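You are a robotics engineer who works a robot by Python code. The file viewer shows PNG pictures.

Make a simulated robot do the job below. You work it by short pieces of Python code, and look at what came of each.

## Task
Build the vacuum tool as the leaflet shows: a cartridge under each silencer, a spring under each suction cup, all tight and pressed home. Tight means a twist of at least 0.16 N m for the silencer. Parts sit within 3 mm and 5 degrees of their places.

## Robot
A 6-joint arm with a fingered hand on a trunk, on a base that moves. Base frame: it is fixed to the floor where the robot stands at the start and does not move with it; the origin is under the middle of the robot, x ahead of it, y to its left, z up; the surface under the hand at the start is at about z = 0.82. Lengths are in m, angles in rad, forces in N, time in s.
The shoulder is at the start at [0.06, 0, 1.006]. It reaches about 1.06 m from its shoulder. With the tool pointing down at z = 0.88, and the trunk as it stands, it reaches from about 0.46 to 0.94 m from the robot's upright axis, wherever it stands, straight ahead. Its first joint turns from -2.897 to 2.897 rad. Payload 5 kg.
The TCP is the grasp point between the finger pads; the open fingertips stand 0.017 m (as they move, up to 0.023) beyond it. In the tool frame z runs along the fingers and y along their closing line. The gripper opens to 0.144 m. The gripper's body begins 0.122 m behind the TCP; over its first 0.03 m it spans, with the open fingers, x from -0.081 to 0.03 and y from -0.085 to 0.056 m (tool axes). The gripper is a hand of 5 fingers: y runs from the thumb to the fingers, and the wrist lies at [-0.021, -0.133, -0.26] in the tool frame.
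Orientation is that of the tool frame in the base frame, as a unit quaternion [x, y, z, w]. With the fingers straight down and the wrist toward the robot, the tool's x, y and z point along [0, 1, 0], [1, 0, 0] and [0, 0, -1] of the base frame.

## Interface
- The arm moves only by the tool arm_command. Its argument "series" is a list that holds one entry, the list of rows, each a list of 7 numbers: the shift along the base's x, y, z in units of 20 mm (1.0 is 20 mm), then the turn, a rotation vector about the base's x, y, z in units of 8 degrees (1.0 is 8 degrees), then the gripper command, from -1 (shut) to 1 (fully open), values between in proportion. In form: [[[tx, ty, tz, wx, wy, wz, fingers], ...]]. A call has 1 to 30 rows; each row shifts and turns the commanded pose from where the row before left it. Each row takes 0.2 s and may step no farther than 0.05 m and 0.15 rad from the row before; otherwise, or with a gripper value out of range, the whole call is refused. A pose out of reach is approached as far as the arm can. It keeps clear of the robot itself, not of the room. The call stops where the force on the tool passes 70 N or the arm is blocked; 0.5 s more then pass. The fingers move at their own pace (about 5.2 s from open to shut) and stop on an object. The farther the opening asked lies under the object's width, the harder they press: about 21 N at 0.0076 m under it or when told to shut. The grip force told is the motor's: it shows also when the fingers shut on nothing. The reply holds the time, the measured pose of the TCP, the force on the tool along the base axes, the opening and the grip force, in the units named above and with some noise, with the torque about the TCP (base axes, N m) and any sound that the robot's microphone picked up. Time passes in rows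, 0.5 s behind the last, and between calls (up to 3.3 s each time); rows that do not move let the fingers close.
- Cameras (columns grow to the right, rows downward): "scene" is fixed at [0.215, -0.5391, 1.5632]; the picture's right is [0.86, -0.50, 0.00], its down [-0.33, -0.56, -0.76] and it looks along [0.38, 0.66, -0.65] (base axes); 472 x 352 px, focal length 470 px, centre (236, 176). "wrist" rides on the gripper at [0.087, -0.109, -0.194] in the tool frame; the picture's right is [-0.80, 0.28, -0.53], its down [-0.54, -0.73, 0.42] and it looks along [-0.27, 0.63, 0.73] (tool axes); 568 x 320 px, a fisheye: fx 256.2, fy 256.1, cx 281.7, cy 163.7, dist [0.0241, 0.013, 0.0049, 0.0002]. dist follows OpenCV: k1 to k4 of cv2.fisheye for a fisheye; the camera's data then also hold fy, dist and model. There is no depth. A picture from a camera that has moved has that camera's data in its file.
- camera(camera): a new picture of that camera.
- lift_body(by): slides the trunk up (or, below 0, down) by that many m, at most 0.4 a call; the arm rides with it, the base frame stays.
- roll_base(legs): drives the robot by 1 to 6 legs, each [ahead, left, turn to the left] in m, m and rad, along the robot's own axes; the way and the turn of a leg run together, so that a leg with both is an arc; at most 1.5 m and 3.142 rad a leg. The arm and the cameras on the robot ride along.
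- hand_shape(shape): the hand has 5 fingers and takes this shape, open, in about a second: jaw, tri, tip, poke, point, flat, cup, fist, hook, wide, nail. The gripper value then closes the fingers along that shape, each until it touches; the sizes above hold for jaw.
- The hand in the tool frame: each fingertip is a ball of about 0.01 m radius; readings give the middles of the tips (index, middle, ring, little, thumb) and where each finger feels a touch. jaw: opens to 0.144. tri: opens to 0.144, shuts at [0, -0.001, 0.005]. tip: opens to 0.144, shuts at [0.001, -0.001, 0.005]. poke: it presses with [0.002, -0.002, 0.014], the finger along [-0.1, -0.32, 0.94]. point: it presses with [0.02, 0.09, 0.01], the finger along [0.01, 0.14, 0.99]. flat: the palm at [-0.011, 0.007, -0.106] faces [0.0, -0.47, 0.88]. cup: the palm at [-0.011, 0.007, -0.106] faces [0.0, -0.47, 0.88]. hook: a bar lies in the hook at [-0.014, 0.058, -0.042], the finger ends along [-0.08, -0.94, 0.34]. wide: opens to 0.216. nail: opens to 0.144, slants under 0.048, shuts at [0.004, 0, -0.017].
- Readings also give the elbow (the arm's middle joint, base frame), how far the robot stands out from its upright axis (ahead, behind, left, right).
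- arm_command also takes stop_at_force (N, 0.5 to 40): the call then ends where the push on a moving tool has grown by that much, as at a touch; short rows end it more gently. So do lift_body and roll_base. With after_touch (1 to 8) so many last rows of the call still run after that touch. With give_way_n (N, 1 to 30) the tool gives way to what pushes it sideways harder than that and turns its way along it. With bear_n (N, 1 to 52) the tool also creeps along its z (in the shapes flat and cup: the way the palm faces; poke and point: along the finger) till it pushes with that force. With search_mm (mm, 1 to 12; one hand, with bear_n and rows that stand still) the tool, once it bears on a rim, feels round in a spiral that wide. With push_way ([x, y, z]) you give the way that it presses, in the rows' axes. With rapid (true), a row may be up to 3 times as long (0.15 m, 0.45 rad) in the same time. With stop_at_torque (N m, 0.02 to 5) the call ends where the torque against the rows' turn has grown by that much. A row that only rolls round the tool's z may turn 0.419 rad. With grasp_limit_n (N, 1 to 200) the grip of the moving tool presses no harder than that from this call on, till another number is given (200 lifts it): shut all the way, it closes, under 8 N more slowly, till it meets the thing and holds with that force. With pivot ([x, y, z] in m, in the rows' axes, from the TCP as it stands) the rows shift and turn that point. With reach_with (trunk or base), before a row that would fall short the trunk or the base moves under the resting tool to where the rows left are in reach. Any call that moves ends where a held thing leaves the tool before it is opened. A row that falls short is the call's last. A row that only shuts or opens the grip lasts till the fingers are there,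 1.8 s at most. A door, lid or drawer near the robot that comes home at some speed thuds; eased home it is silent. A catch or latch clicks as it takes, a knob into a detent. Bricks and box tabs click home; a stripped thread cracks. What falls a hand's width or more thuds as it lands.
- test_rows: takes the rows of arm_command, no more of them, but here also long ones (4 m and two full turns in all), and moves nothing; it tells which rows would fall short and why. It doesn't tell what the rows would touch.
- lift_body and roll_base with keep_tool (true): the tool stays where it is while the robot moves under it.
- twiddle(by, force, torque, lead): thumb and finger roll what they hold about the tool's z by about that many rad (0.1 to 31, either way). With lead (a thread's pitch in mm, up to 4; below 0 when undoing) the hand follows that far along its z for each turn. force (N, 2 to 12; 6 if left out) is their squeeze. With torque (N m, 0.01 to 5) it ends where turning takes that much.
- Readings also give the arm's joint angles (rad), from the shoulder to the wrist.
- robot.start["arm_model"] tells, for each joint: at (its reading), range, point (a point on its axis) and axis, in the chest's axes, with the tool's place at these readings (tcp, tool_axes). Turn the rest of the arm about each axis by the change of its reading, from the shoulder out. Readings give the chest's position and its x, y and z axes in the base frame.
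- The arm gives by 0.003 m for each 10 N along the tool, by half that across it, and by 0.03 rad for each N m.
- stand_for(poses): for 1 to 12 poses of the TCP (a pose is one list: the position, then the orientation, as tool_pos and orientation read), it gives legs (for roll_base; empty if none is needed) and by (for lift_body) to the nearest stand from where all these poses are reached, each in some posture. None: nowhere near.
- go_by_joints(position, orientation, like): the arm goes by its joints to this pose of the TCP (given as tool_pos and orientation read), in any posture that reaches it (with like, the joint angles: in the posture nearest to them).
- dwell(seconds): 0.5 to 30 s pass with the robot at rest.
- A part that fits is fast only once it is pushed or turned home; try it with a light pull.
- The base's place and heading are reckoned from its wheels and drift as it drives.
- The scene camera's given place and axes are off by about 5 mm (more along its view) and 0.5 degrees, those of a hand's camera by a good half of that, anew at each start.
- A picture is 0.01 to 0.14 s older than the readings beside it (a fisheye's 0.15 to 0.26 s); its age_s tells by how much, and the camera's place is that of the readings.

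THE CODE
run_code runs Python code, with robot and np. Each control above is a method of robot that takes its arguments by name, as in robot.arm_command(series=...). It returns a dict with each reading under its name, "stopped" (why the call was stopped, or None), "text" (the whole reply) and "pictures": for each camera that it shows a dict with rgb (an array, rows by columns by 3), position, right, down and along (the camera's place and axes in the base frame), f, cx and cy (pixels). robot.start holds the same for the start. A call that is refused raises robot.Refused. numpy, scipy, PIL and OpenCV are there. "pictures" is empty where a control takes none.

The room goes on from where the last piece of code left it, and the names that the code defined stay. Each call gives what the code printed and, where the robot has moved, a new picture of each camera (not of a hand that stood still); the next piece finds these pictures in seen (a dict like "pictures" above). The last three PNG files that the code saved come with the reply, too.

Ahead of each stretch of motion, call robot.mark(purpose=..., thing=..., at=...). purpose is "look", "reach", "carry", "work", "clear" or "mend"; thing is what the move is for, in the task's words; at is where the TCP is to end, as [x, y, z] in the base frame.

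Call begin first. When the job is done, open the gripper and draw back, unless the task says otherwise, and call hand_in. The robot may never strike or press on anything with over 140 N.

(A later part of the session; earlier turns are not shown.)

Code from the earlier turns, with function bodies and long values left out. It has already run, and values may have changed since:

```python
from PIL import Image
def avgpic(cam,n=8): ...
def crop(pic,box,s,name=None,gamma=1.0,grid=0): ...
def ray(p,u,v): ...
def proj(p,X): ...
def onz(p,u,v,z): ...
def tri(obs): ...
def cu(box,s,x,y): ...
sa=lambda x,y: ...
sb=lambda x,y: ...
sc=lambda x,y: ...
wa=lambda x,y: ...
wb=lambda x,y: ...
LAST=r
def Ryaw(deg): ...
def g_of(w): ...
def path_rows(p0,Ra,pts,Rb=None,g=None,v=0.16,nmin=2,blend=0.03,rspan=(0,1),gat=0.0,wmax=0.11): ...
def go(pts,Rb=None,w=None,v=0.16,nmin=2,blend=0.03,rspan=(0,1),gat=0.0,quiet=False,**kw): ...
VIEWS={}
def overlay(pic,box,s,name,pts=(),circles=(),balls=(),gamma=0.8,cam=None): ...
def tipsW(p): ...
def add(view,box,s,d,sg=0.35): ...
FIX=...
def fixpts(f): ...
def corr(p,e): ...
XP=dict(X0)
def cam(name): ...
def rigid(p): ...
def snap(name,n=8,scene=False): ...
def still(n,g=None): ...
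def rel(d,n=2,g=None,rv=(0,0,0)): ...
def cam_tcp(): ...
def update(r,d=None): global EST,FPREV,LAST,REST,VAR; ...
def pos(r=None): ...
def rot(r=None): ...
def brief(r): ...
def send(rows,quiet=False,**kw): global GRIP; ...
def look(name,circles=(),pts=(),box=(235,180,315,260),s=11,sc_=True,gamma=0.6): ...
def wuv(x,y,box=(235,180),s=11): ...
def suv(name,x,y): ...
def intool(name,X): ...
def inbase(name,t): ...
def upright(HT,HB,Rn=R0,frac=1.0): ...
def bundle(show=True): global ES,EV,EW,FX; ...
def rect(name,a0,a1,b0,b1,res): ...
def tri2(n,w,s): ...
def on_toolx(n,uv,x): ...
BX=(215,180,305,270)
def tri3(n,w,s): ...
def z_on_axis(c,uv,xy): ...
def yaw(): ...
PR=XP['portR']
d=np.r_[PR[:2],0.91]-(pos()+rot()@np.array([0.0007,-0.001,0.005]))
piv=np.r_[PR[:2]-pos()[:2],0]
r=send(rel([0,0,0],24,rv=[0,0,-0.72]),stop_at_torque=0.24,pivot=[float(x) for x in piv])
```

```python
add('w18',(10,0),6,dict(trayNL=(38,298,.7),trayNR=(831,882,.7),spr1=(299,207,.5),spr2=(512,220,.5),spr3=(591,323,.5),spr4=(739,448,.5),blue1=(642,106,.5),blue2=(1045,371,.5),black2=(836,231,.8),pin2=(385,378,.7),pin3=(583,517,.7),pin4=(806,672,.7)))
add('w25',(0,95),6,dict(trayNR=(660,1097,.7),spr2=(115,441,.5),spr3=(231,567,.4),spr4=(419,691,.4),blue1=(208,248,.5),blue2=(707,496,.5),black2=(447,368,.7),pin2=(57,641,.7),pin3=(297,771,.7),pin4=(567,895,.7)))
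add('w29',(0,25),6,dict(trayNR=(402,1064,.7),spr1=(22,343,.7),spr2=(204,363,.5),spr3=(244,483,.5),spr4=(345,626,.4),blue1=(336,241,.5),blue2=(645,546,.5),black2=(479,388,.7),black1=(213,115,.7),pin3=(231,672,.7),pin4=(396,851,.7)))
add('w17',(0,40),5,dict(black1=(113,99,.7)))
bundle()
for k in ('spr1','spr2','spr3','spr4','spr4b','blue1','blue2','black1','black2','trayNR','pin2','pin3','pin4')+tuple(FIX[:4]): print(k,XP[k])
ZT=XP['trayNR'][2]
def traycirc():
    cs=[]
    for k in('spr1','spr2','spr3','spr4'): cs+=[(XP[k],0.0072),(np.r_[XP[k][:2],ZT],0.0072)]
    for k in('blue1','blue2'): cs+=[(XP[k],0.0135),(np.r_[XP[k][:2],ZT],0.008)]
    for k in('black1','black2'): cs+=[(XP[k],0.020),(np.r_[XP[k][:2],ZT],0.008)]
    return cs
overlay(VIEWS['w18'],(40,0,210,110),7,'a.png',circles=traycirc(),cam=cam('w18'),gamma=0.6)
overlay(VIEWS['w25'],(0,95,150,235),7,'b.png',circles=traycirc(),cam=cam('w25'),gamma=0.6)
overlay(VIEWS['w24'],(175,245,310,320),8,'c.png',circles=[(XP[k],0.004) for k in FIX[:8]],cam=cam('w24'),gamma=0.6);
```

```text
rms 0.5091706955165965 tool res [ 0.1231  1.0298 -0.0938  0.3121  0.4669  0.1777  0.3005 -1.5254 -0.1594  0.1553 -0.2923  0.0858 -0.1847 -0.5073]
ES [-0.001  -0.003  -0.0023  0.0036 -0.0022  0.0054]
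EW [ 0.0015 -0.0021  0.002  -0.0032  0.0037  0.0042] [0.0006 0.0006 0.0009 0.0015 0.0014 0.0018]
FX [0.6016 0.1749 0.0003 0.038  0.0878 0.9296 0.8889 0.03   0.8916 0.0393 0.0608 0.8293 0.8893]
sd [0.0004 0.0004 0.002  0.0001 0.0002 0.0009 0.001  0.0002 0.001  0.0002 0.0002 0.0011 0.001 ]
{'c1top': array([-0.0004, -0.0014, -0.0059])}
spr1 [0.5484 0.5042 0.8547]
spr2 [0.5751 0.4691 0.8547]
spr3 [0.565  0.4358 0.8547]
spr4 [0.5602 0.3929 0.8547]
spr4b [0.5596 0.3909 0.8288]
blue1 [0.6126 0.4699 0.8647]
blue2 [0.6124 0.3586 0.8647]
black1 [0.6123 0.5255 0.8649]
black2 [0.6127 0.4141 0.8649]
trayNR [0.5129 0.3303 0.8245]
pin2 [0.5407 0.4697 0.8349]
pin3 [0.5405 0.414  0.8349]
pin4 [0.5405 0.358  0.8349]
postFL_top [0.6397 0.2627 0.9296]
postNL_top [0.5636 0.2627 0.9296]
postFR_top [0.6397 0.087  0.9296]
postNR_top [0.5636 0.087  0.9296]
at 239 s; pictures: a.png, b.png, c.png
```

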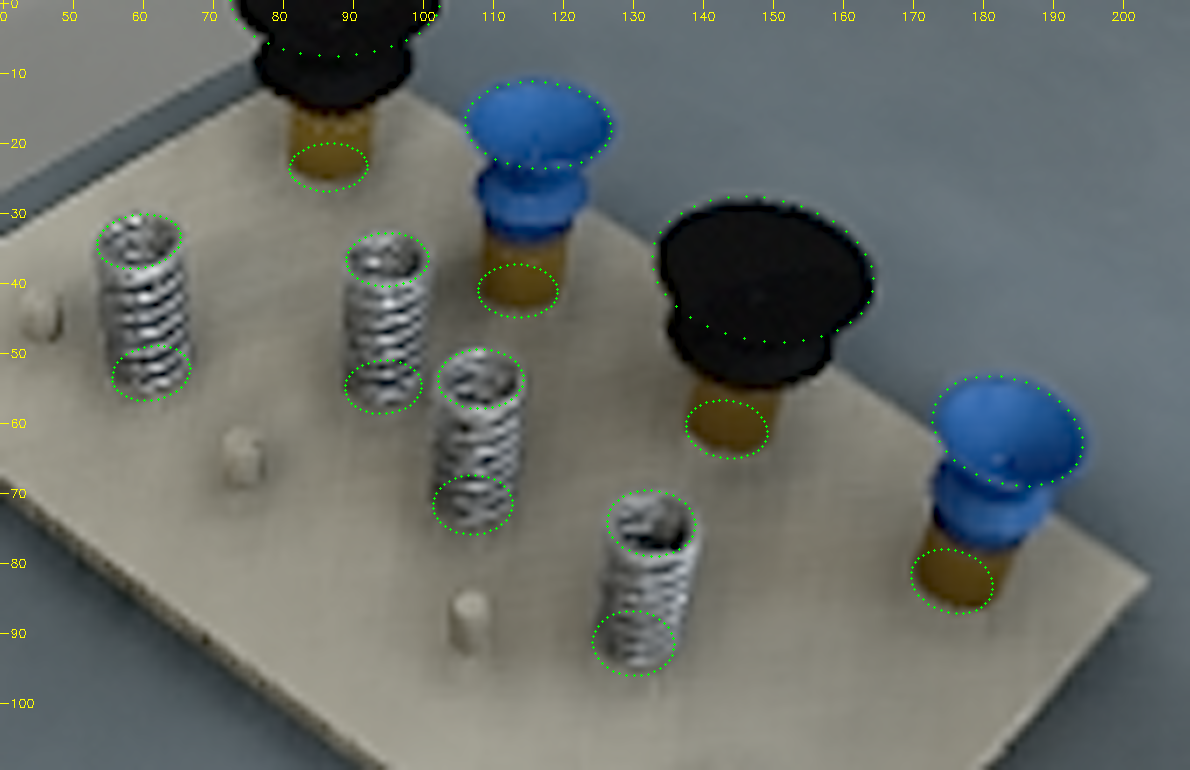

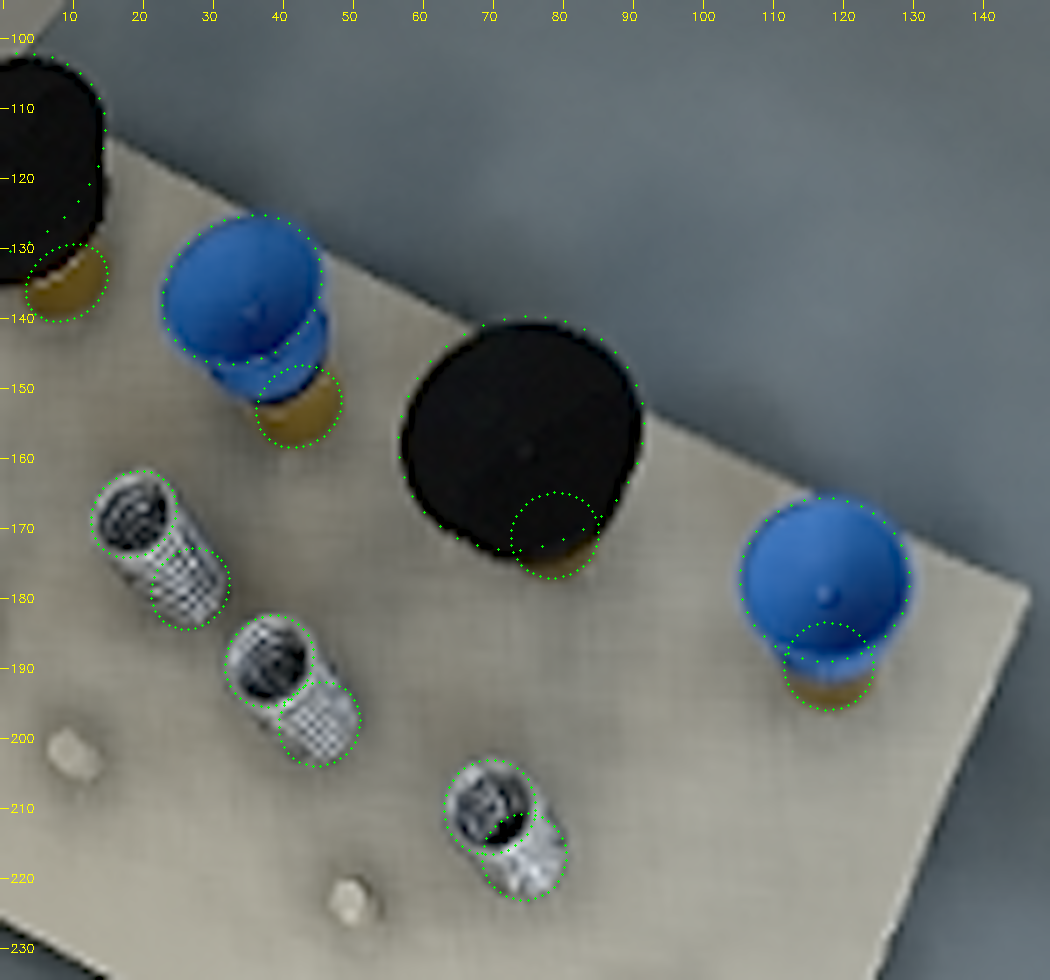

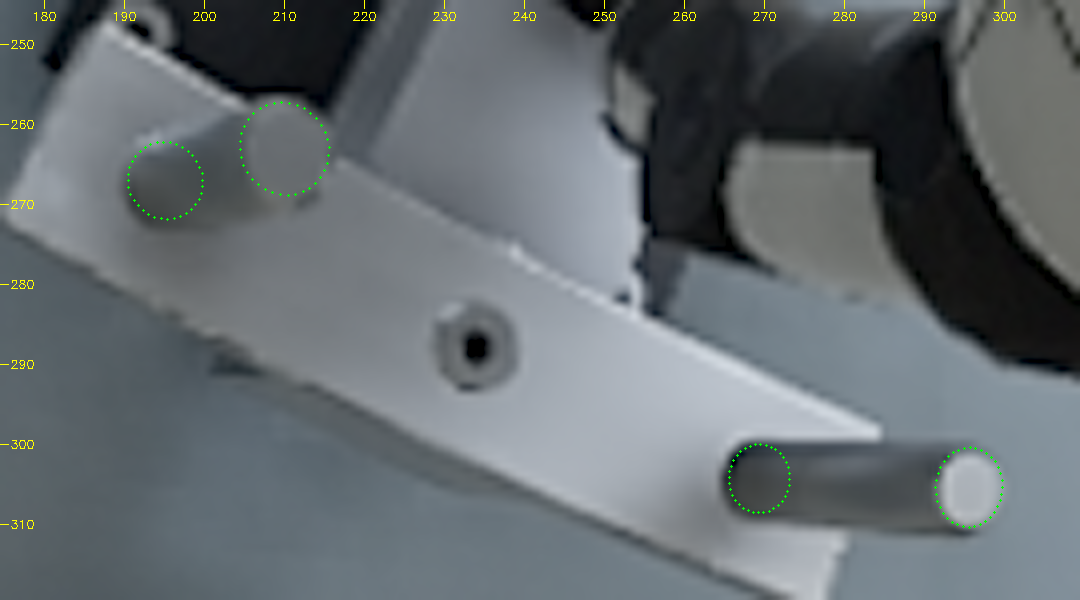

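```python
def finger_pts(w):
    h=w/2+0.0105; P=[]
    for a,b,rad in (((0,h-0.001,0.006),(0,h+0.014,-0.016),0.0098),((0,h+0.014,-0.016),(0.004,h+0.032,-0.045),0.0105),((0,-h-0.001,0.004),(0,-h-0.018,-0.02),0.0115),((0,-h-0.018,-0.02),(0,-h-0.036,-0.055),0.013)):
        for s in np.linspace(0,1,8): P.append(np.r_[np.array(a)*(1-s)+np.array(b)*s,rad])
    return np.array(P)
def clearance(tcp,R,w,obs):
    P=finger_pts(w); W=tcp+P[:,:3]@R.T; best=(1,None)
    for k,(X,rad) in obs.items():
        dr=np.maximum(np.linalg.norm(W[:,:2]-X[:2],axis=1)-rad,0); dz=np.maximum(W[:,2]-X[2],0)
        c=(np.hypot(dr,dz)-P[:,3]).min()
        if c<best[0]: best=(c,k)
    return best
obs={k:(XP[k],0.0073) for k in('spr1','spr2','spr3','spr4')}
obs.update({k:(XP[k],0.0135) for k in('blue1','blue2')}); obs.update({k:(XP[k],0.02) for k in('black1','black2')})
obs.update({k:(XP[k],0.0035) for k in('pin2','pin3','pin4')}); obs['pin1']=(XP['pin2']+[0,0.0558,0],0.0035)
o=dict(obs)
for k in('spr4','spr3','spr1','spr2'):
    o.pop(k); print(k)
    for y in range(-60,61,10):
        c,w_=clearance(XP[k]+[0,0,-0.004],Ryaw(y),0.021,o); print('  ',y,round(c*1000,1),w_,end=';')
    print()
```

```text
spr4
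   -60 1.5 pin3;   -50 0.8 pin3;   -40 1.0 pin3;   -30 2.0 pin3;   -20 4.0 pin3;   -10 2.2 black2;   0 -2.8 black2;   10 -6.5 black2;   20 -8.0 black2;   30 -7.4 black2;   40 -4.4 black2;   50 0.2 black2;   60 3.5 spr3;
spr3
   -60 1.1 black2;   -50 -4.4 black2;   -40 -8.4 black2;   -30 -9.8 black2;   -20 -9.8 black2;   -10 -8.6 black2;   0 -5.1 black2;   10 0.4 black2;   20 1.8 blue1;   30 -0.5 blue1;   40 -0.5 blue1;   50 -2.5 spr2;   60 -6.3 spr2;
spr1
   -60 -0.9 spr2;   -50 -1.4 spr2;   -40 0.3 spr2;   -30 3.9 spr2;   -20 7.9 pin1;   -10 8.6 black1;   0 4.2 black1;   10 1.5 black1;   20 1.0 black1;   30 2.6 black1;   40 6.2 black1;   50 7.8 pin2;   60 5.6 pin2;
spr2
   -60 0.5 black2;   -50 0.8 black2;   -40 1.3 blue1;   -30 -4.1 blue1;   -20 -9.6 blue1;   -10 -9.8 blue1;   0 -9.8 blue1;   10 -9.8 blue1;   20 -9.8 blue1;   30 -5.3 blue1;   40 0.3 blue1;   50 1.4 black1;   60 1.3 black1;
at 239 s; pictures: none, as the robot has not moved
```

```python
def fballs(n):
    p=VIEWS[n]; i=p['tips'][0]; t=p['tips'][4]
    L=[(i,0.0093),(i+DI,0.0095),(i+DP,0.0105),(t,0.0098),(t+TI,0.0115),(t+TM,0.014)]
    return [(p['tcp']+p['R']@a,r_) for a,r_ in L]
DI=np.array([0,0.015,-0.014]);DP=np.array([0.002,0.030,-0.042]);TI=np.array([0,-0.011,-0.022]);TM=np.array([0,-0.025,-0.058])
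overlay(VIEWS['w11'],(245,120,365,290),6,'a.png',balls=fballs('w11'),cam=cam('w11'),gamma=0.45)
A=[overlay(VIEWS[n+'_s'],b,9,None,balls=fballs(n),cam=cam(n+'_s'),gamma=0.5) for n,b in (('w11',(200,125,265,185)),('w27',(245,115,310,175)))]
Image.fromarray(np.hstack(A)).save('b.png')
A=[overlay(VIEWS[n+'_s'],b,9,None,balls=fballs(n),cam=cam(n+'_s'),gamma=0.5) for n,b in (('w24',(190,130,255,190)),('w25',(185,100,250,160)))]
Image.fromarray(np.hstack(A)).save('c.png')
```

```text
at 239 s; pictures: a.png, b.png, c.png
```

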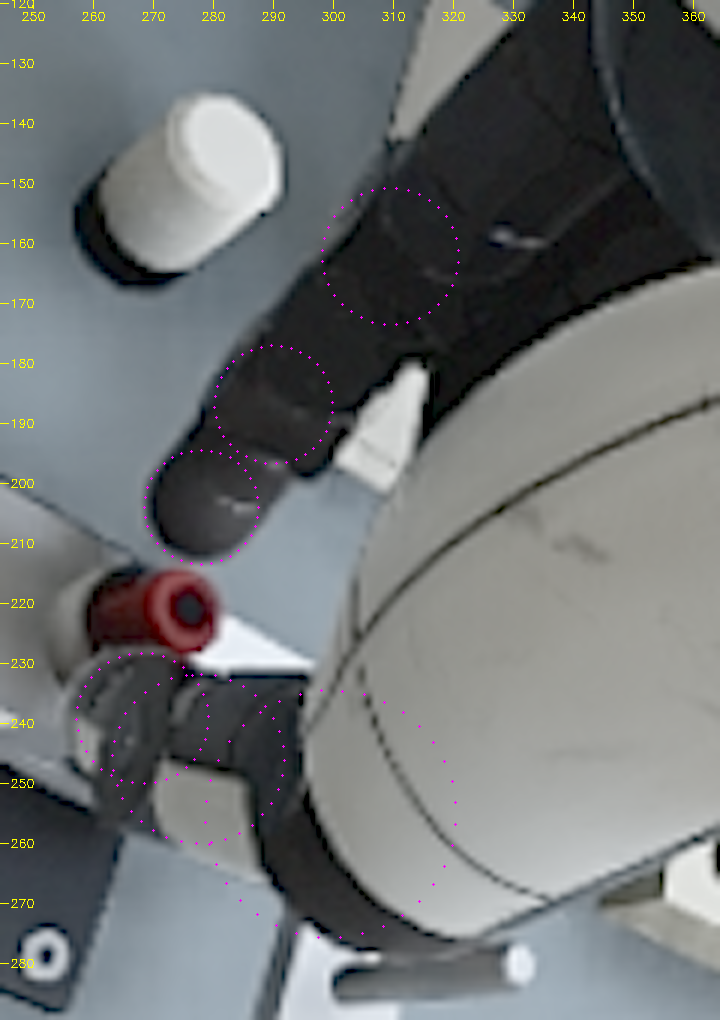

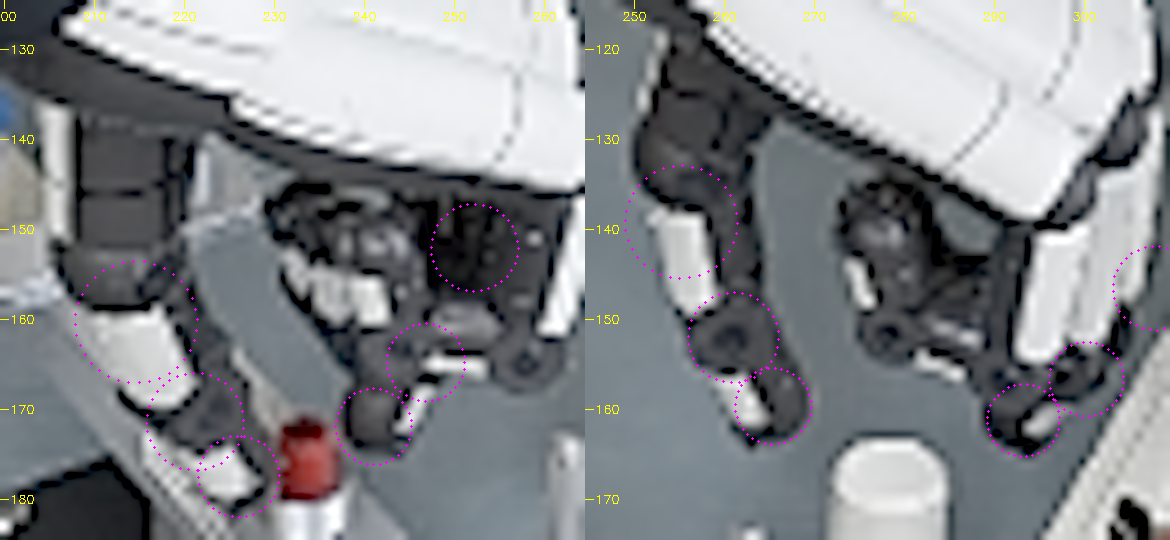

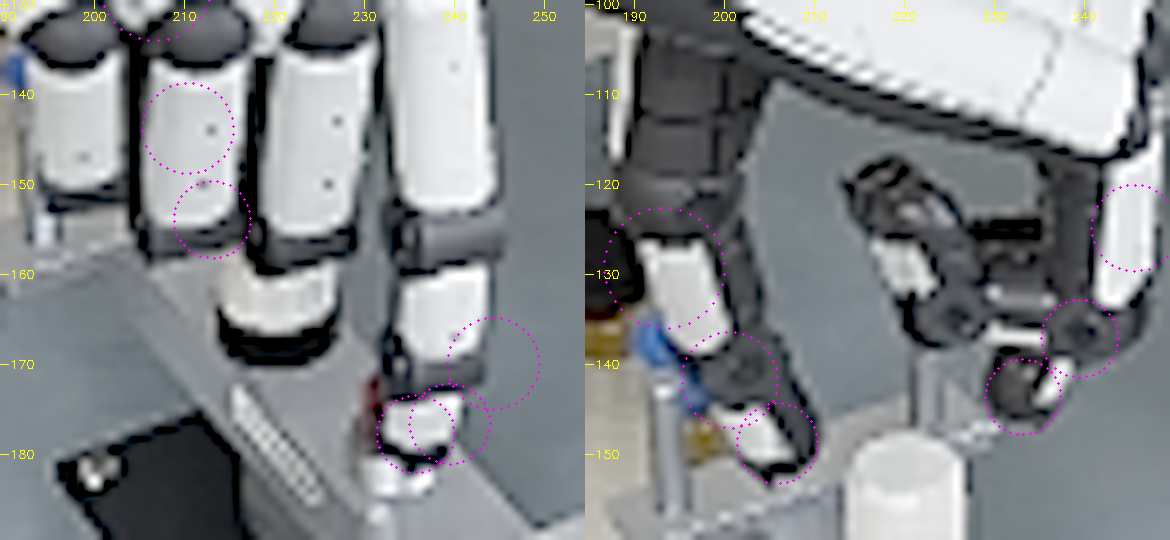

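```python
import itertools
def finger_pts(w):
    i=np.array([0.0005,w/2+0.0098,0.006]); t=np.array([0,-w/2-0.0112,0.004]); P=[]
    for a,b,r1,r2 in ((i,i+[0,0.014,-0.015],0.0093,0.0105),(i+[0,0.014,-0.015],i+[0.002,0.029,-0.044],0.0105,0.011),(t,t+[0,-0.012,-0.021],0.0105,0.012),(t+[0,-0.012,-0.021],t+[0,-0.026,-0.058],0.012,0.014)):
        for s in np.linspace(0,1,8): P.append(np.r_[a*(1-s)+b*s,r1*(1-s)+r2*s])
    return np.array(P)
ys=np.arange(-100,101,5)
out=[]
for perm in itertools.permutations(('spr4','spr3','spr2','spr1')):
    for lo,hi in ((-100,0),(0,100),(-45,45)):
        o=dict(obs); L=[]
        for k in perm:
            o.pop(k); c=[(round(1000*clearance(XP[k]+[0,0,-0.0035],Ryaw(y),0.021,o)[0],1),int(y)) for y in ys if lo<=y<=hi]; L.append(max(c))
        out.append((min(l[0] for l in L),perm,[(float(a),b) for a,b in L]))
for x in sorted(out,reverse=True)[:8]: print(x)
o=dict(obs)
for k in('spr4','spr3','spr2','spr1'):
    o.pop(k); print(k,[(int(y),float(round(1000*clearance(XP[k]+[0,0,-0.0035],Ryaw(y),0.021,o)[0],1))) for y in ys[::2]])
o={k:v for k,v in obs.items() if not k.startswith('spr')}
for k,w in(('blue2',0.036),('blue1',0.036),('black2',0.05),('black1',0.05)):
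    oo=dict(o); oo.pop(k); print(k,[(int(y),float(round(1000*clearance(XP[k]+[0,0,-0.012],Ryaw(y),w,oo)[0],1))) for y in ys[::2]])
```

```text
(np.float64(3.0), ('spr4', 'spr3', 'spr2', 'spr1'), [(3.7, -65), (3.0, -65), (9.4, -95), (9.7, -15)])
(np.float64(3.0), ('spr4', 'spr3', 'spr1', 'spr2'), [(3.7, -65), (3.0, -65), (9.7, -15), (9.8, -90)])
(np.float64(3.0), ('spr4', 'spr1', 'spr3', 'spr2'), [(3.7, -65), (9.7, -15), (3.0, -65), (9.8, -90)])
(np.float64(3.0), ('spr3', 'spr4', 'spr2', 'spr1'), [(3.0, -65), (11.8, -100), (9.4, -95), (9.7, -15)])
(np.float64(3.0), ('spr3', 'spr4', 'spr1', 'spr2'), [(3.0, -65), (11.8, -100), (9.7, -15), (9.8, -90)])
(np.float64(3.0), ('spr3', 'spr2', 'spr4', 'spr1'), [(3.0, -65), (9.4, -95), (11.8, -100), (9.7, -15)])
(np.float64(3.0), ('spr3', 'spr2', 'spr1', 'spr4'), [(3.0, -65), (9.4, -95), (9.7, -15), (11.8, -100)])
(np.float64(3.0), ('spr3', 'spr1', 'spr4', 'spr2'), [(3.0, -65), (9.7, -15), (11.8, -100), (9.8, -90)])
spr4 [(-100, -2.7), (-90, -2.4), (-80, -0.1), (-70, 3.6), (-60, 3.0), (-50, 2.4), (-40, 0.8), (-30, 0.8), (-20, 3.5), (-10, 0.4), (0, -4.9), (10, -8.6), (20, -10.3), (30, -9.1), (40, -5.3), (50, -0.0), (60, 1.1), (70, -3.2), (80, -5.4), (90, -4.8), (100, -1.5)]
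spr3 [(-100, -9.0), (-90, -6.2), (-80, -2.0), (-70, 2.6), (-60, -0.2), (-50, -6.1), (-40, -10.6), (-30, -10.6), (-20, -10.6), (-10, -10.6), (0, -5.5), (10, 0.6), (20, -0.3), (30, -2.9), (40, -2.6), (50, -4.0), (60, -8.6), (70, -10.0), (80, -9.4), (90, -6.2), (100, -1.1)]
spr2 [(-100, 7.2), (-90, 9.3), (-80, 4.3), (-70, 0.2), (-60, -1.7), (-50, -1.9), (-40, -0.3), (-30, -5.0), (-20, -10.6), (-10, -10.6), (0, -10.6), (10, -10.6), (20, -10.6), (30, -5.3), (40, 0.4), (50, -0.7), (60, -0.7), (70, 1.7), (80, 6.1), (90, 9.0), (100, 3.6)]
spr1 [(-100, 4.1), (-90, 2.5), (-80, 1.8), (-70, 1.8), (-60, 1.8), (-50, 2.5), (-40, 4.2), (-30, 6.5), (-20, 9.1), (-10, 6.9), (0, 2.2), (10, -0.6), (20, -1.1), (30, 1.0), (40, 5.1), (50, 9.3), (60, 7.1), (70, 5.6), (80, 3.3), (90, 1.7), (100, 1.0)]
blue2 [(-100, -11.6), (-90, -11.6), (-80, -11.6), (-70, -8.2), (-60, -2.3), (-50, 4.4), (-40, 11.3), (-30, 17.6), (-20, 22.9), (-10, 27.8), (0, 29.9), (10, 27.7), (20, 23.0), (30, 18.0), (40, 11.7), (50, 4.2), (60, -3.4), (70, -9.7), (80, -10.5), (90, -10.5), (100, -10.5)]
blue1 [(-100, -11.6), (-90, -11.6), (-80, -11.6), (-70, -8.9), (-60, -2.7), (-50, 4.0), (-40, 10.8), (-30, 17.3), (-20, 22.6), (-10, 27.5), (0, 29.8), (10, 27.8), (20, 22.9), (30, 17.7), (40, 11.3), (50, 4.4), (60, -3.0), (70, -9.6), (80, -11.6), (90, -11.6), (100, -11.6)]
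black2 [(-100, -11.0), (-90, -11.6), (-80, -11.2), (-70, -5.1), (-60, 2.7), (-50, 10.7), (-40, 18.3), (-30, 24.9), (-20, 28.5), (-10, 25.5), (0, 24.4), (10, 25.4), (20, 28.4), (30, 24.7), (40, 18.1), (50, 10.5), (60, 2.5), (70, -5.4), (80, -11.4), (90, -11.6), (100, -11.0)]
black1 [(-100, -10.5), (-90, -10.5), (-80, -10.5), (-70, -4.4), (-60, 4.1), (-50, 12.4), (-40, 19.9), (-30, 26.2), (-20, 27.9), (-10, 24.9), (0, 23.8), (10, 24.9), (20, 27.9), (30, 25.1), (40, 18.5), (50, 11.0), (60, 3.0), (70, -4.8), (80, -11.0), (90, -11.6), (100, -11.3)]
at 239 s; pictures: none, as the robot has not moved
```

```python
robot.mark(purpose='clear',thing='second silencer',at=[0.602,0.144,0.96])
r=send(still(1,g_of(0.040)),quiet=True)
PC=np.array([0.0005,-0.0013,0.005])
X=XP['spr4']; Rt=Ryaw(-66); t=X+[0,0,-0.0095]-Rt@PC
robot.mark(purpose='reach',thing='first spring',at=list(t))
p=pos()
rows=path_rows(p,rot(),[[p[0],p[1],0.975],[t[0],t[1],0.97],t+[0,0,0.034]],Rt,g_of(0.022),blend=[0.025,0.06],rspan=(0.12,0.9),gat=0.14,wmax=0.13)
print(robot.test_rows(series=[[list(map(float,x)) for x in rows]])['text'])
r=send(rows)
B2=(235,190,305,260)
def look2(n,circles=(),box=B2,s=13): return look(n,circles=circles,box=box,s=s)
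def w2(x,y): return cu(B2,13,x,y)
look2('w32',circles=[(X,0.0072),(X-[0,0,0.029],0.0072)]);
```

```text
every row is in reach
fingertips at the last pose, as now bent (base frame): [[0.572, 0.364, 0.878], [0.546, 0.391, 0.952], [0.524, 0.386, 0.966], [0.507, 0.379, 0.974], [0.547, 0.421, 0.879]]
time_s: 244.4 | tool_pos: [0.5596, 0.3925, 0.8836] | orientation: [0.978, 0.209, 0.0, 0.003] | wrist_force: [-0.1, 0.8, 0.3] | moment: [0.01, 0.01, 0.01] | width: 0.0218 | finger_force: 0.0
  est [0.5597 0.3914 0.8828] zaxis [ 0.0006 -0.0065 -1.    ] index [0.0037, 0.0197, 0.0061] thumb [0.0003, -0.0226, 0.0041]
at 244 s; pictures: scene, wrist, a.png, c.png
```

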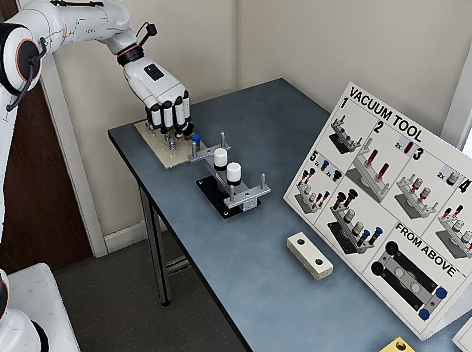

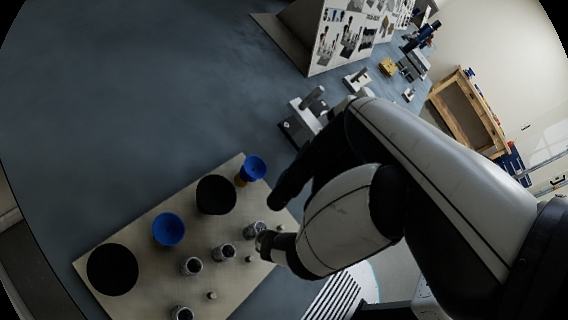

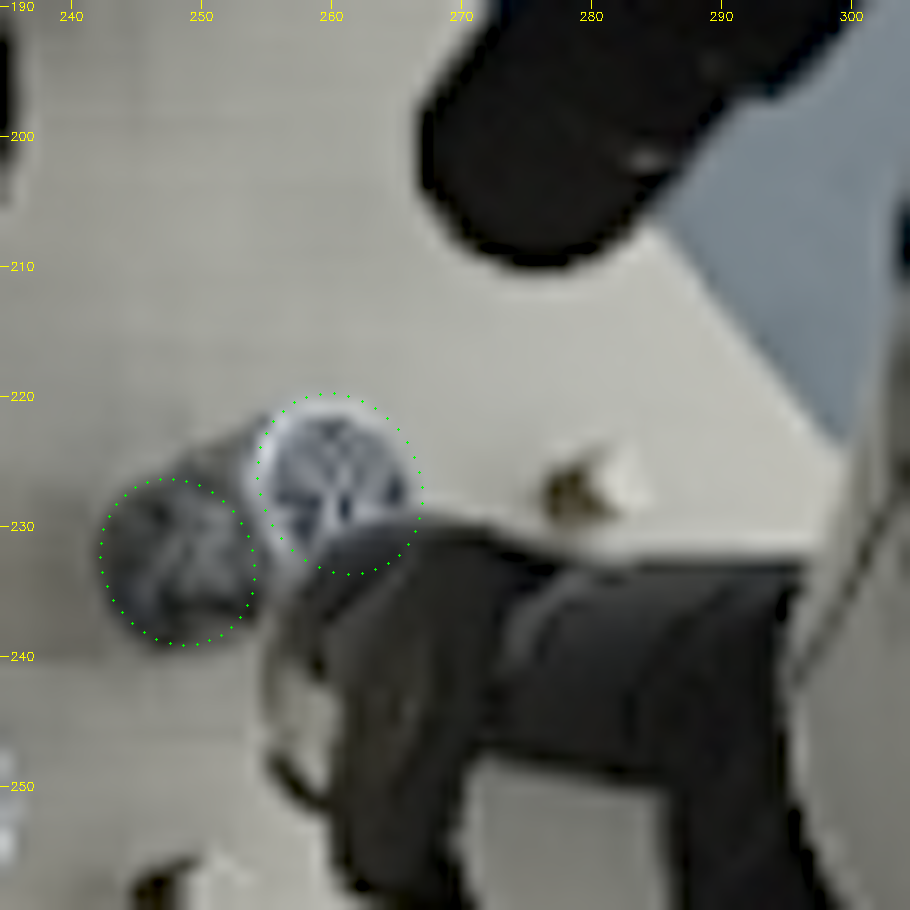

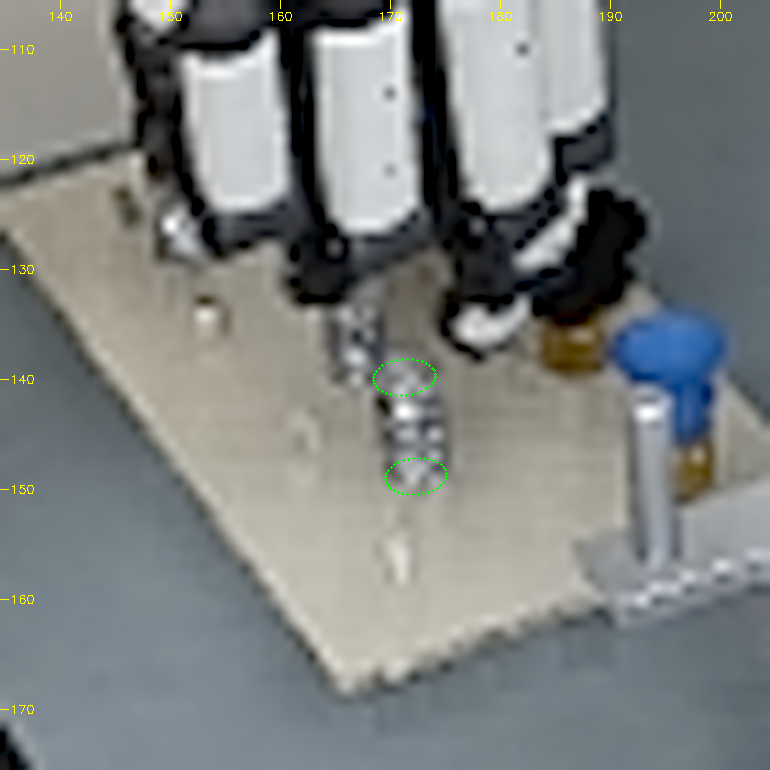

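```python
X=onz(cam('w32'),*w2(335,486),XP['spr4'][2]); print(X)
PCx=np.array([0.0016,-0.0013,0.005])
t=X+[0,0,-0.0092]-rot()@PCx
d=t-pos(); 
r=send(rel([d[0],d[1],-0.005],1)+rel([0,0,d[2]+0.005],6),stop_at_force=2.5); print(t)
look2('w33',circles=[(X,0.0072),(X-[0,0,0.029],0.0072)]);
overlay(VIEWS['w32'],(70,145,290,320),5,'b.png',circles=traycirc(),cam=cam('w32'),gamma=0.6);
```

```text
[0.5604 0.3935 0.8547]
time_s: 246.2 | tool_pos: [0.56, 0.3927, 0.8512] | orientation: [0.978, 0.209, 0.0, 0.003] | wrist_force: [0.5, -0.8, 0.7] | moment: [-0.02, -0.03, 0.0] | width: 0.0223 | finger_force: 0.1 | touch: [-, -, -, -, [-0.0066, -0.0242, 0.0169]]
  est [0.5595 0.3921 0.8506] zaxis [ 0.0011 -0.0067 -1.    ] index [0.009, 0.0207, 0.006] thumb [0.0003, -0.0226, 0.0041]
[0.5594 0.3917 0.8505]
at 246 s; pictures: scene, wrist, a.png, c.png, b.png
```

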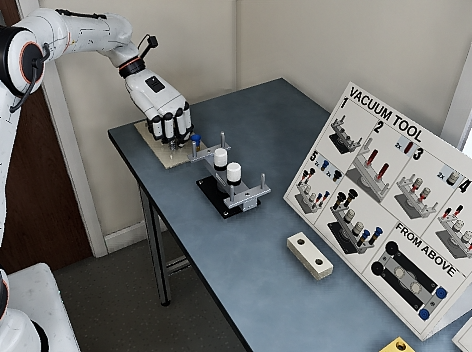

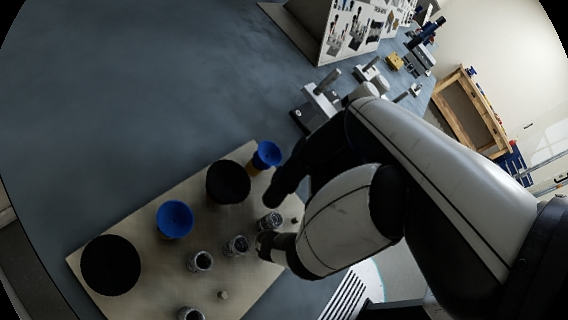

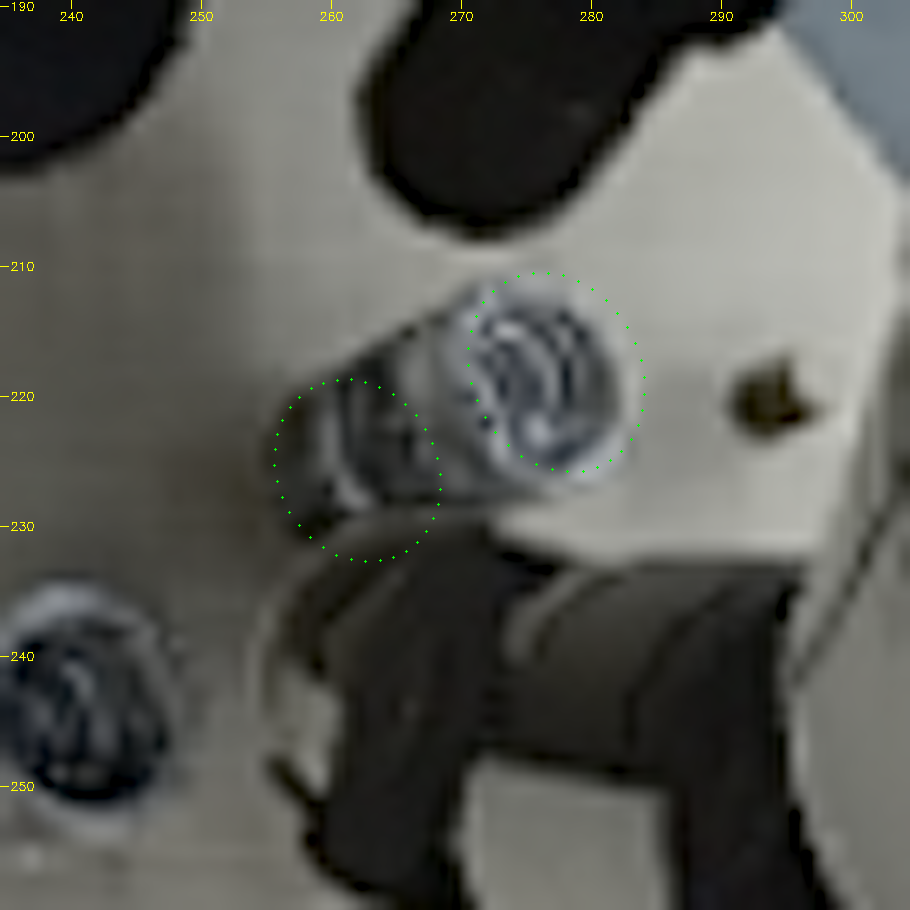

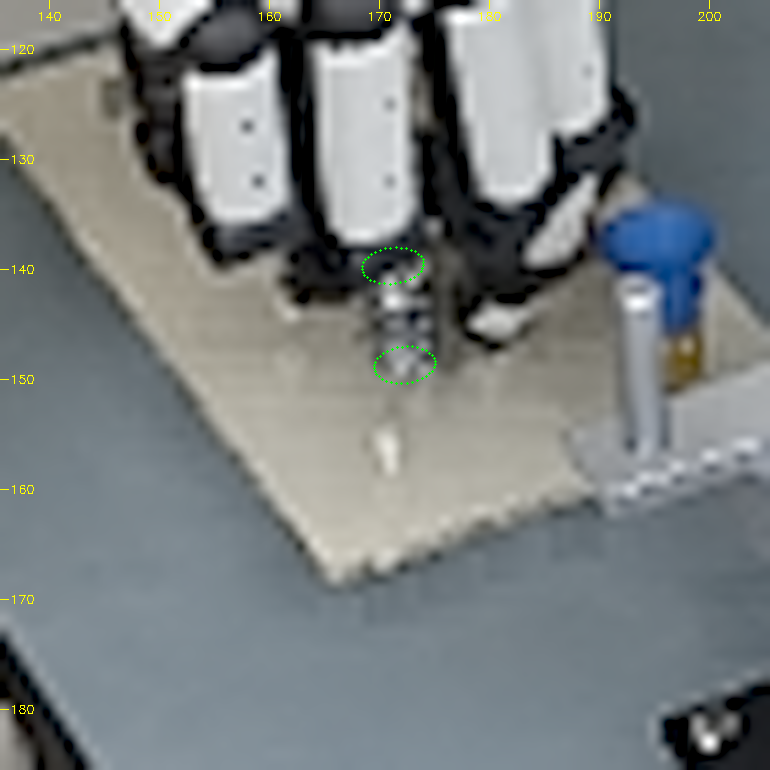

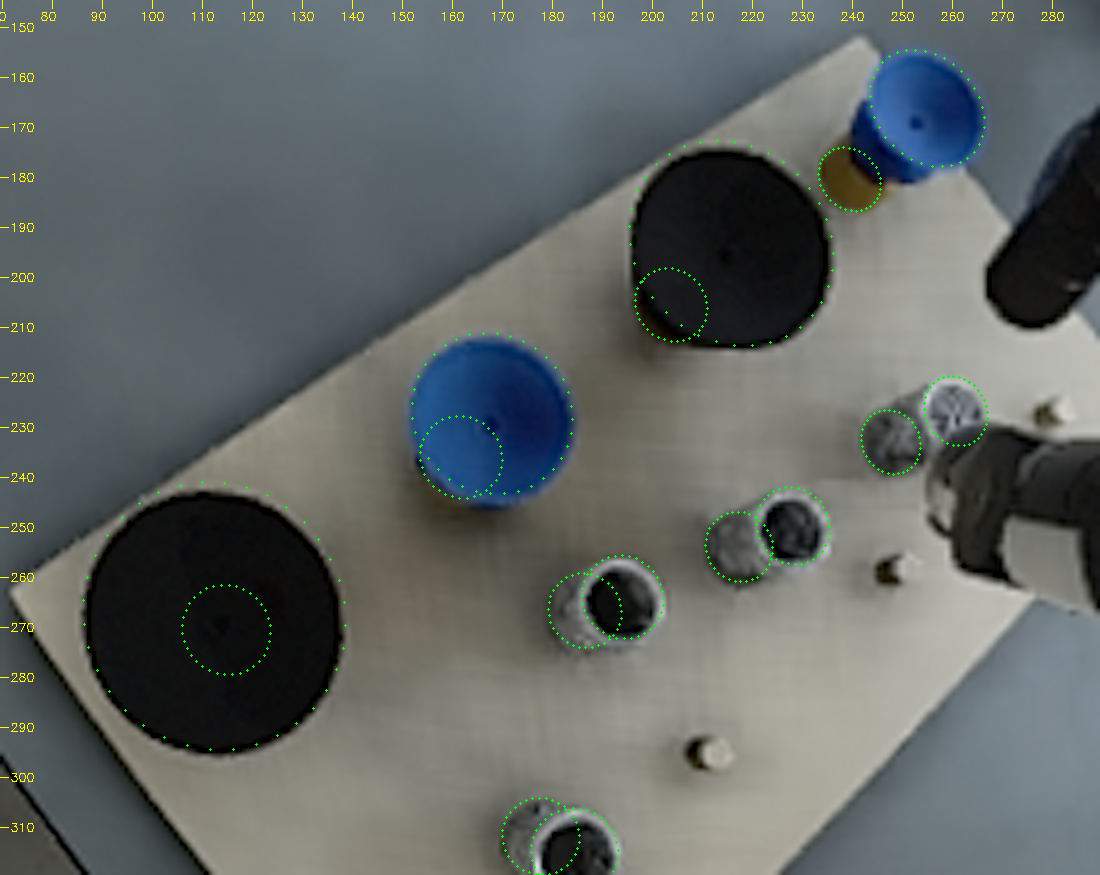

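```python
print(LAST['text'])
for n in ('w3','w14','w25','w27','w31','w32','w33'): print(n,VIEWS[n]['tips'].tolist())
A=[crop(VIEWS[n],(250,90,380,290),4,None,0.4,10) for n in('w14','w32','w33')]
Image.fromarray(np.hstack(A)).save('a.png')
A=[crop(VIEWS[n+'_s'],(125,55,215,165),7,None,0.6,10) for n in('w32','w33')]
Image.fromarray(np.hstack(A)).save('b.png')
```

```text
time_s: 246.2
tool_pos: [0.56, 0.3927, 0.8512]
orientation: [0.978, 0.209, 0.0, 0.003]
wrist_force: [0.5, -0.8, 0.7]
moment: [-0.02, -0.03, 0.0]
width: 0.0223
finger_force: 0.1
shape: tip
fingertips: [[0.009, 0.0207, 0.006], [-0.0201, -0.005, -0.067], [-0.0363, -0.0101, -0.0789], [-0.0519, -0.0127, -0.0875], [0.0003, -0.0226, 0.0041]]
touch: [-, -, -, -, [-0.0066, -0.0242, 0.0169]]
joint angles: [-0.873, 0.744, 0.0, 1.241, -1.143, 1.805, 1.606]
elbow: [0.2297, 0.2053, 1.2414]
joints allow a turn about the tool's z of: [0.873, -1.571]
trunk travel left (down, up): [-0.415, 0.175]
robot x, y, heading: [0.0003, 0.0049, -0.002]
stands out: [0.612, 0.319, 0.574, 0.319]
chest position: [0.0005, 0.0023, 1.0045]
chest axes: [[1.0, 0.0, -0.001], [0.0, 1.0, -0.0019], [0.001, 0.0019, 1.0]]
w3 [[0.0005, 0.0222, 0.0061], [-0.0117, -0.0043, -0.0665], [-0.0353, -0.0102, -0.079], [-0.0521, -0.0119, -0.0877], [0.0009, -0.0245, 0.0044]]
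w14 [[0.0, 0.0219, 0.0057], [-0.0125, -0.0062, -0.0671], [-0.0353, -0.0112, -0.0783], [-0.0514, -0.0112, -0.0876], [-0.0004, -0.023, 0.0042]]
w25 [[-0.0002, 0.0312, 0.0069], [-0.0122, -0.0059, -0.0672], [-0.0355, -0.0104, -0.0786], [-0.0523, -0.0113, -0.0883], [0.0001, -0.0325, 0.0048]]
w27 [[0.0004, 0.0326, 0.0067], [-0.0121, -0.0052, -0.0664], [-0.0345, -0.0098, -0.0787], [-0.0517, -0.0112, -0.0881], [0.0002, -0.0321, 0.0037]]
w31 [[0.0, 0.0256, 0.0048], [-0.013, -0.0037, -0.0726], [-0.0347, -0.0097, -0.084], [-0.052, -0.0091, -0.0934], [0.0022, -0.0292, 0.003]]
w32 [[0.0037, 0.0197, 0.0061], [-0.0157, -0.0056, -0.0673], [-0.0363, -0.0101, -0.0789], [-0.0519, -0.0127, -0.0875], [0.0003, -0.0226, 0.0041]]
w33 [[0.009, 0.0207, 0.006], [-0.0201, -0.005, -0.067], [-0.0363, -0.0101, -0.0789], [-0.0519, -0.0127, -0.0875], [0.0003, -0.0226, 0.0041]]
at 246 s; pictures: a.png, b.png
```

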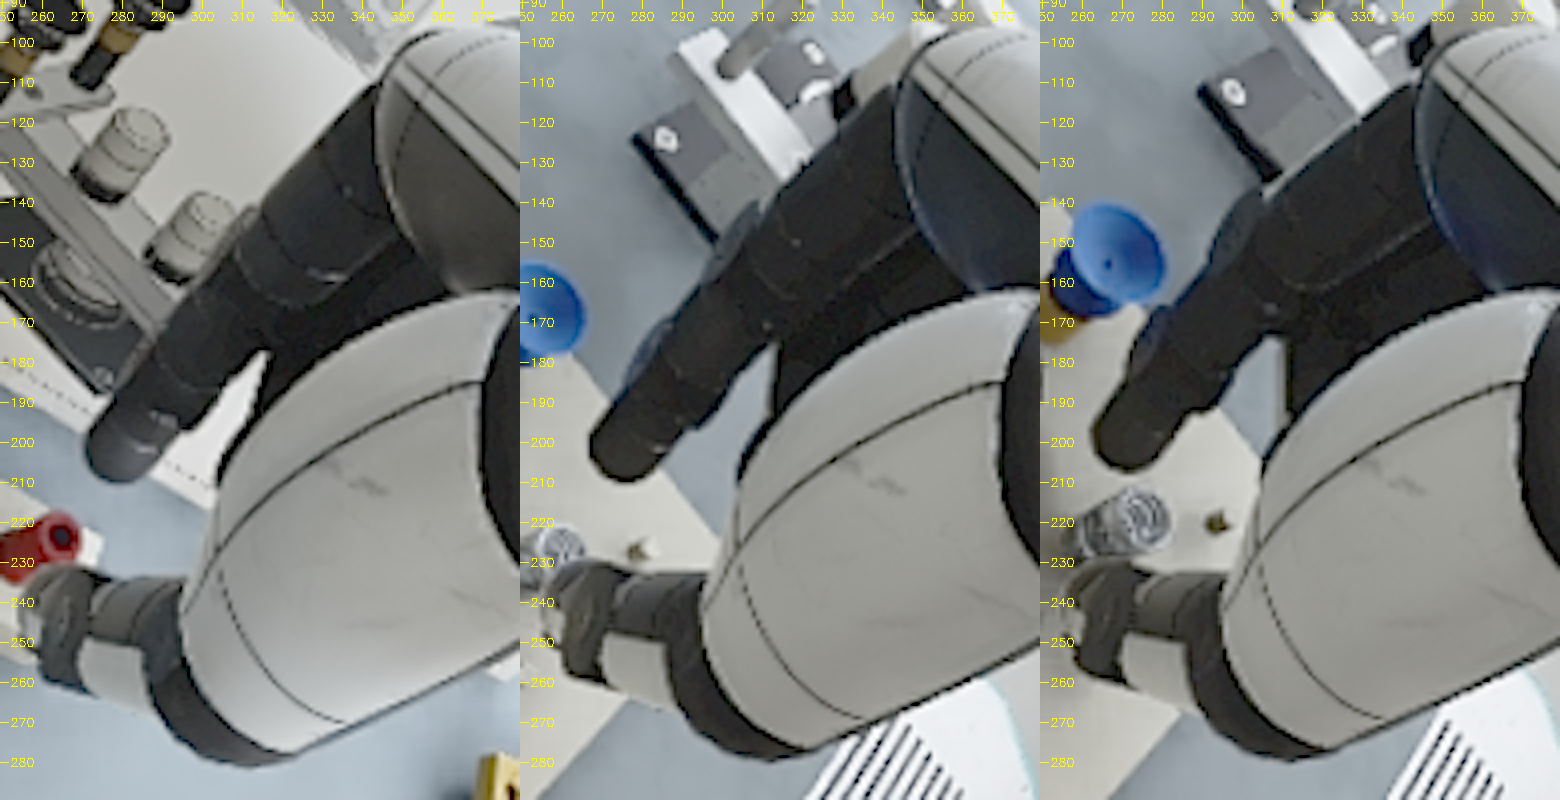

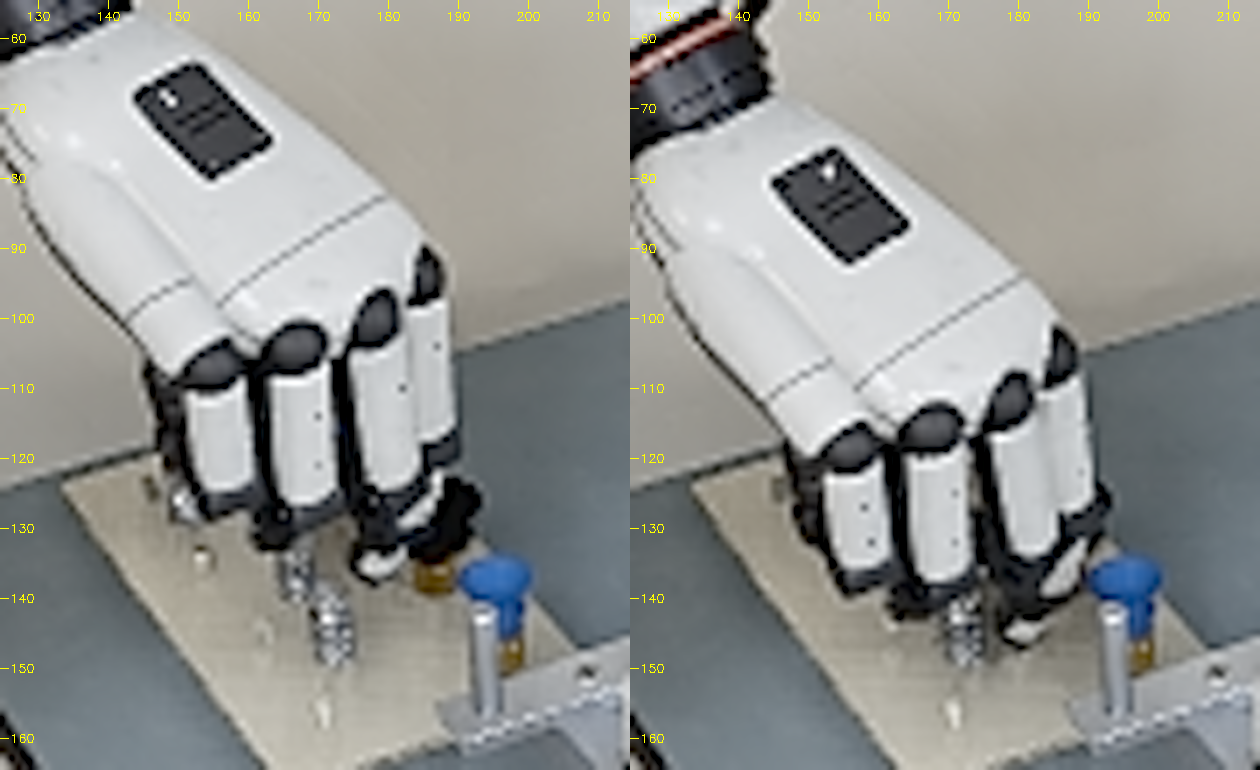

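```python
r=robot.dwell(seconds=1.0); update(r,np.zeros(3)); print(r['text'])
```

```text
time_s: 247.2
tool_pos: [0.5603, 0.3928, 0.8511]
orientation: [0.978, 0.21, 0.0, 0.003]
wrist_force: [-0.3, -0.1, 0.2]
mean force: [0.05, -0.01, 0.38]
moment: [0.0, 0.01, 0.01]
width: 0.0237
finger_force: 0.1
shape: tip
fingertips: [[0.009, 0.0207, 0.006], [-0.0209, -0.0048, -0.0671], [-0.0375, -0.0105, -0.0783], [-0.0519, -0.0127, -0.0875], [0.0003, -0.0226, 0.0041]]
touch: [-, -, -, -, [-0.0079, -0.0245, 0.0159]]
joint angles: [-0.873, 0.744, 0.0, 1.239, -1.141, 1.803, 1.604]
elbow: [0.2297, 0.2053, 1.2414]
trunk travel left (down, up): [-0.415, 0.175]
robot x, y, heading: [0.0003, 0.0049, -0.002]
stands out: [0.612, 0.319, 0.574, 0.319]
chest position: [0.0005, 0.0022, 1.0045]
chest axes: [[1.0, 0.0, -0.001], [0.0, 1.0, -0.0018], [0.001, 0.0018, 1.0]]
at 247 s; pictures: scene, wrist
```

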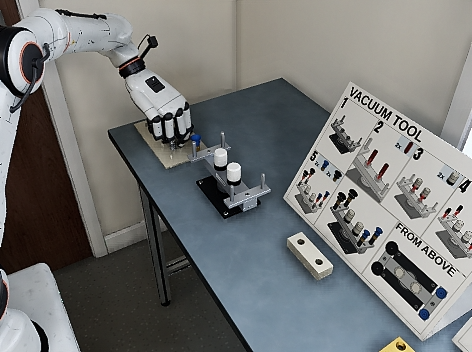

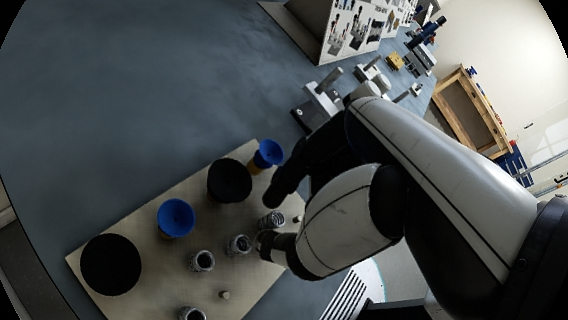

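```python
robot.mark(purpose='mend',thing='first spring',at=list(pos()+[0,0,0.034]))
r=send(path_rows(pos(),rot(),[pos()+[0,0,0.034]],None,None,v=0.08)+still(1,g_of(0.040)))
print(r['fingertips'])
```

```text
time_s: 248.7 | tool_pos: [0.5586, 0.3911, 0.8857] | orientation: [0.978, 0.21, 0.0, 0.003] | wrist_force: [-0.4, -0.1, 1.0] | moment: [-0.01, 0.02, 0.0] | width: 0.047 | finger_force: 0.0
  est [0.5593 0.3918 0.8852] zaxis [ 0.     -0.0063 -1.    ] index [0.0113, 0.03, 0.0063] thumb [-0.0011, -0.0321, 0.004]
[[0.0113, 0.03, 0.0063], [-0.0211, -0.0054, -0.067], [-0.0366, -0.0105, -0.0782], [-0.0519, -0.0127, -0.0875], [-0.0011, -0.0321, 0.004]]
at 249 s; pictures: scene, wrist
```

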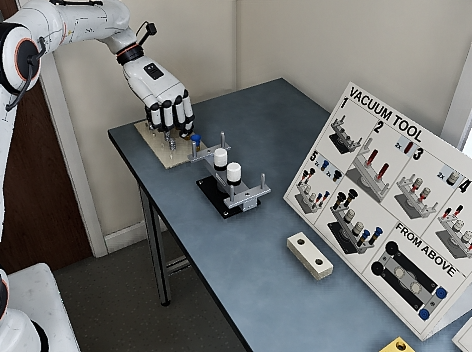

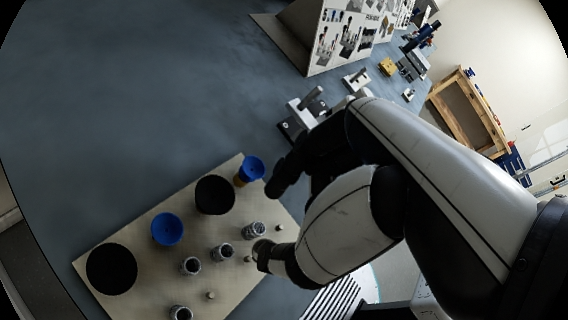

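```python
r=send(rel([0,0,0.010],2),quiet=True)
r=robot.hand_shape(shape='tip'); update(r,np.zeros(3)); GRIP=1.0; brief(r); print(r['fingertips'])
```

```text
time_s: 253.9 | tool_pos: [0.5598, 0.392, 0.8939] | orientation: [0.978, 0.21, 0.001, 0.002] | wrist_force: [-0.2, -0.8, 0.6] | moment: [0.01, 0.0, -0.02] | width: 0.1044 | finger_force: 0.1
  est [0.5596 0.3919 0.8945] zaxis [ 0.002  -0.0054 -1.    ] index [0.0094, 0.0633, 0.0066] thumb [0.0003, -0.0638, 0.004]
[[0.0094, 0.0633, 0.0066], [-0.0207, -0.0048, -0.0676], [-0.0364, -0.0104, -0.0775], [-0.0519, -0.0127, -0.0875], [0.0003, -0.0638, 0.004]]
at 255 s; pictures: scene, wrist
```

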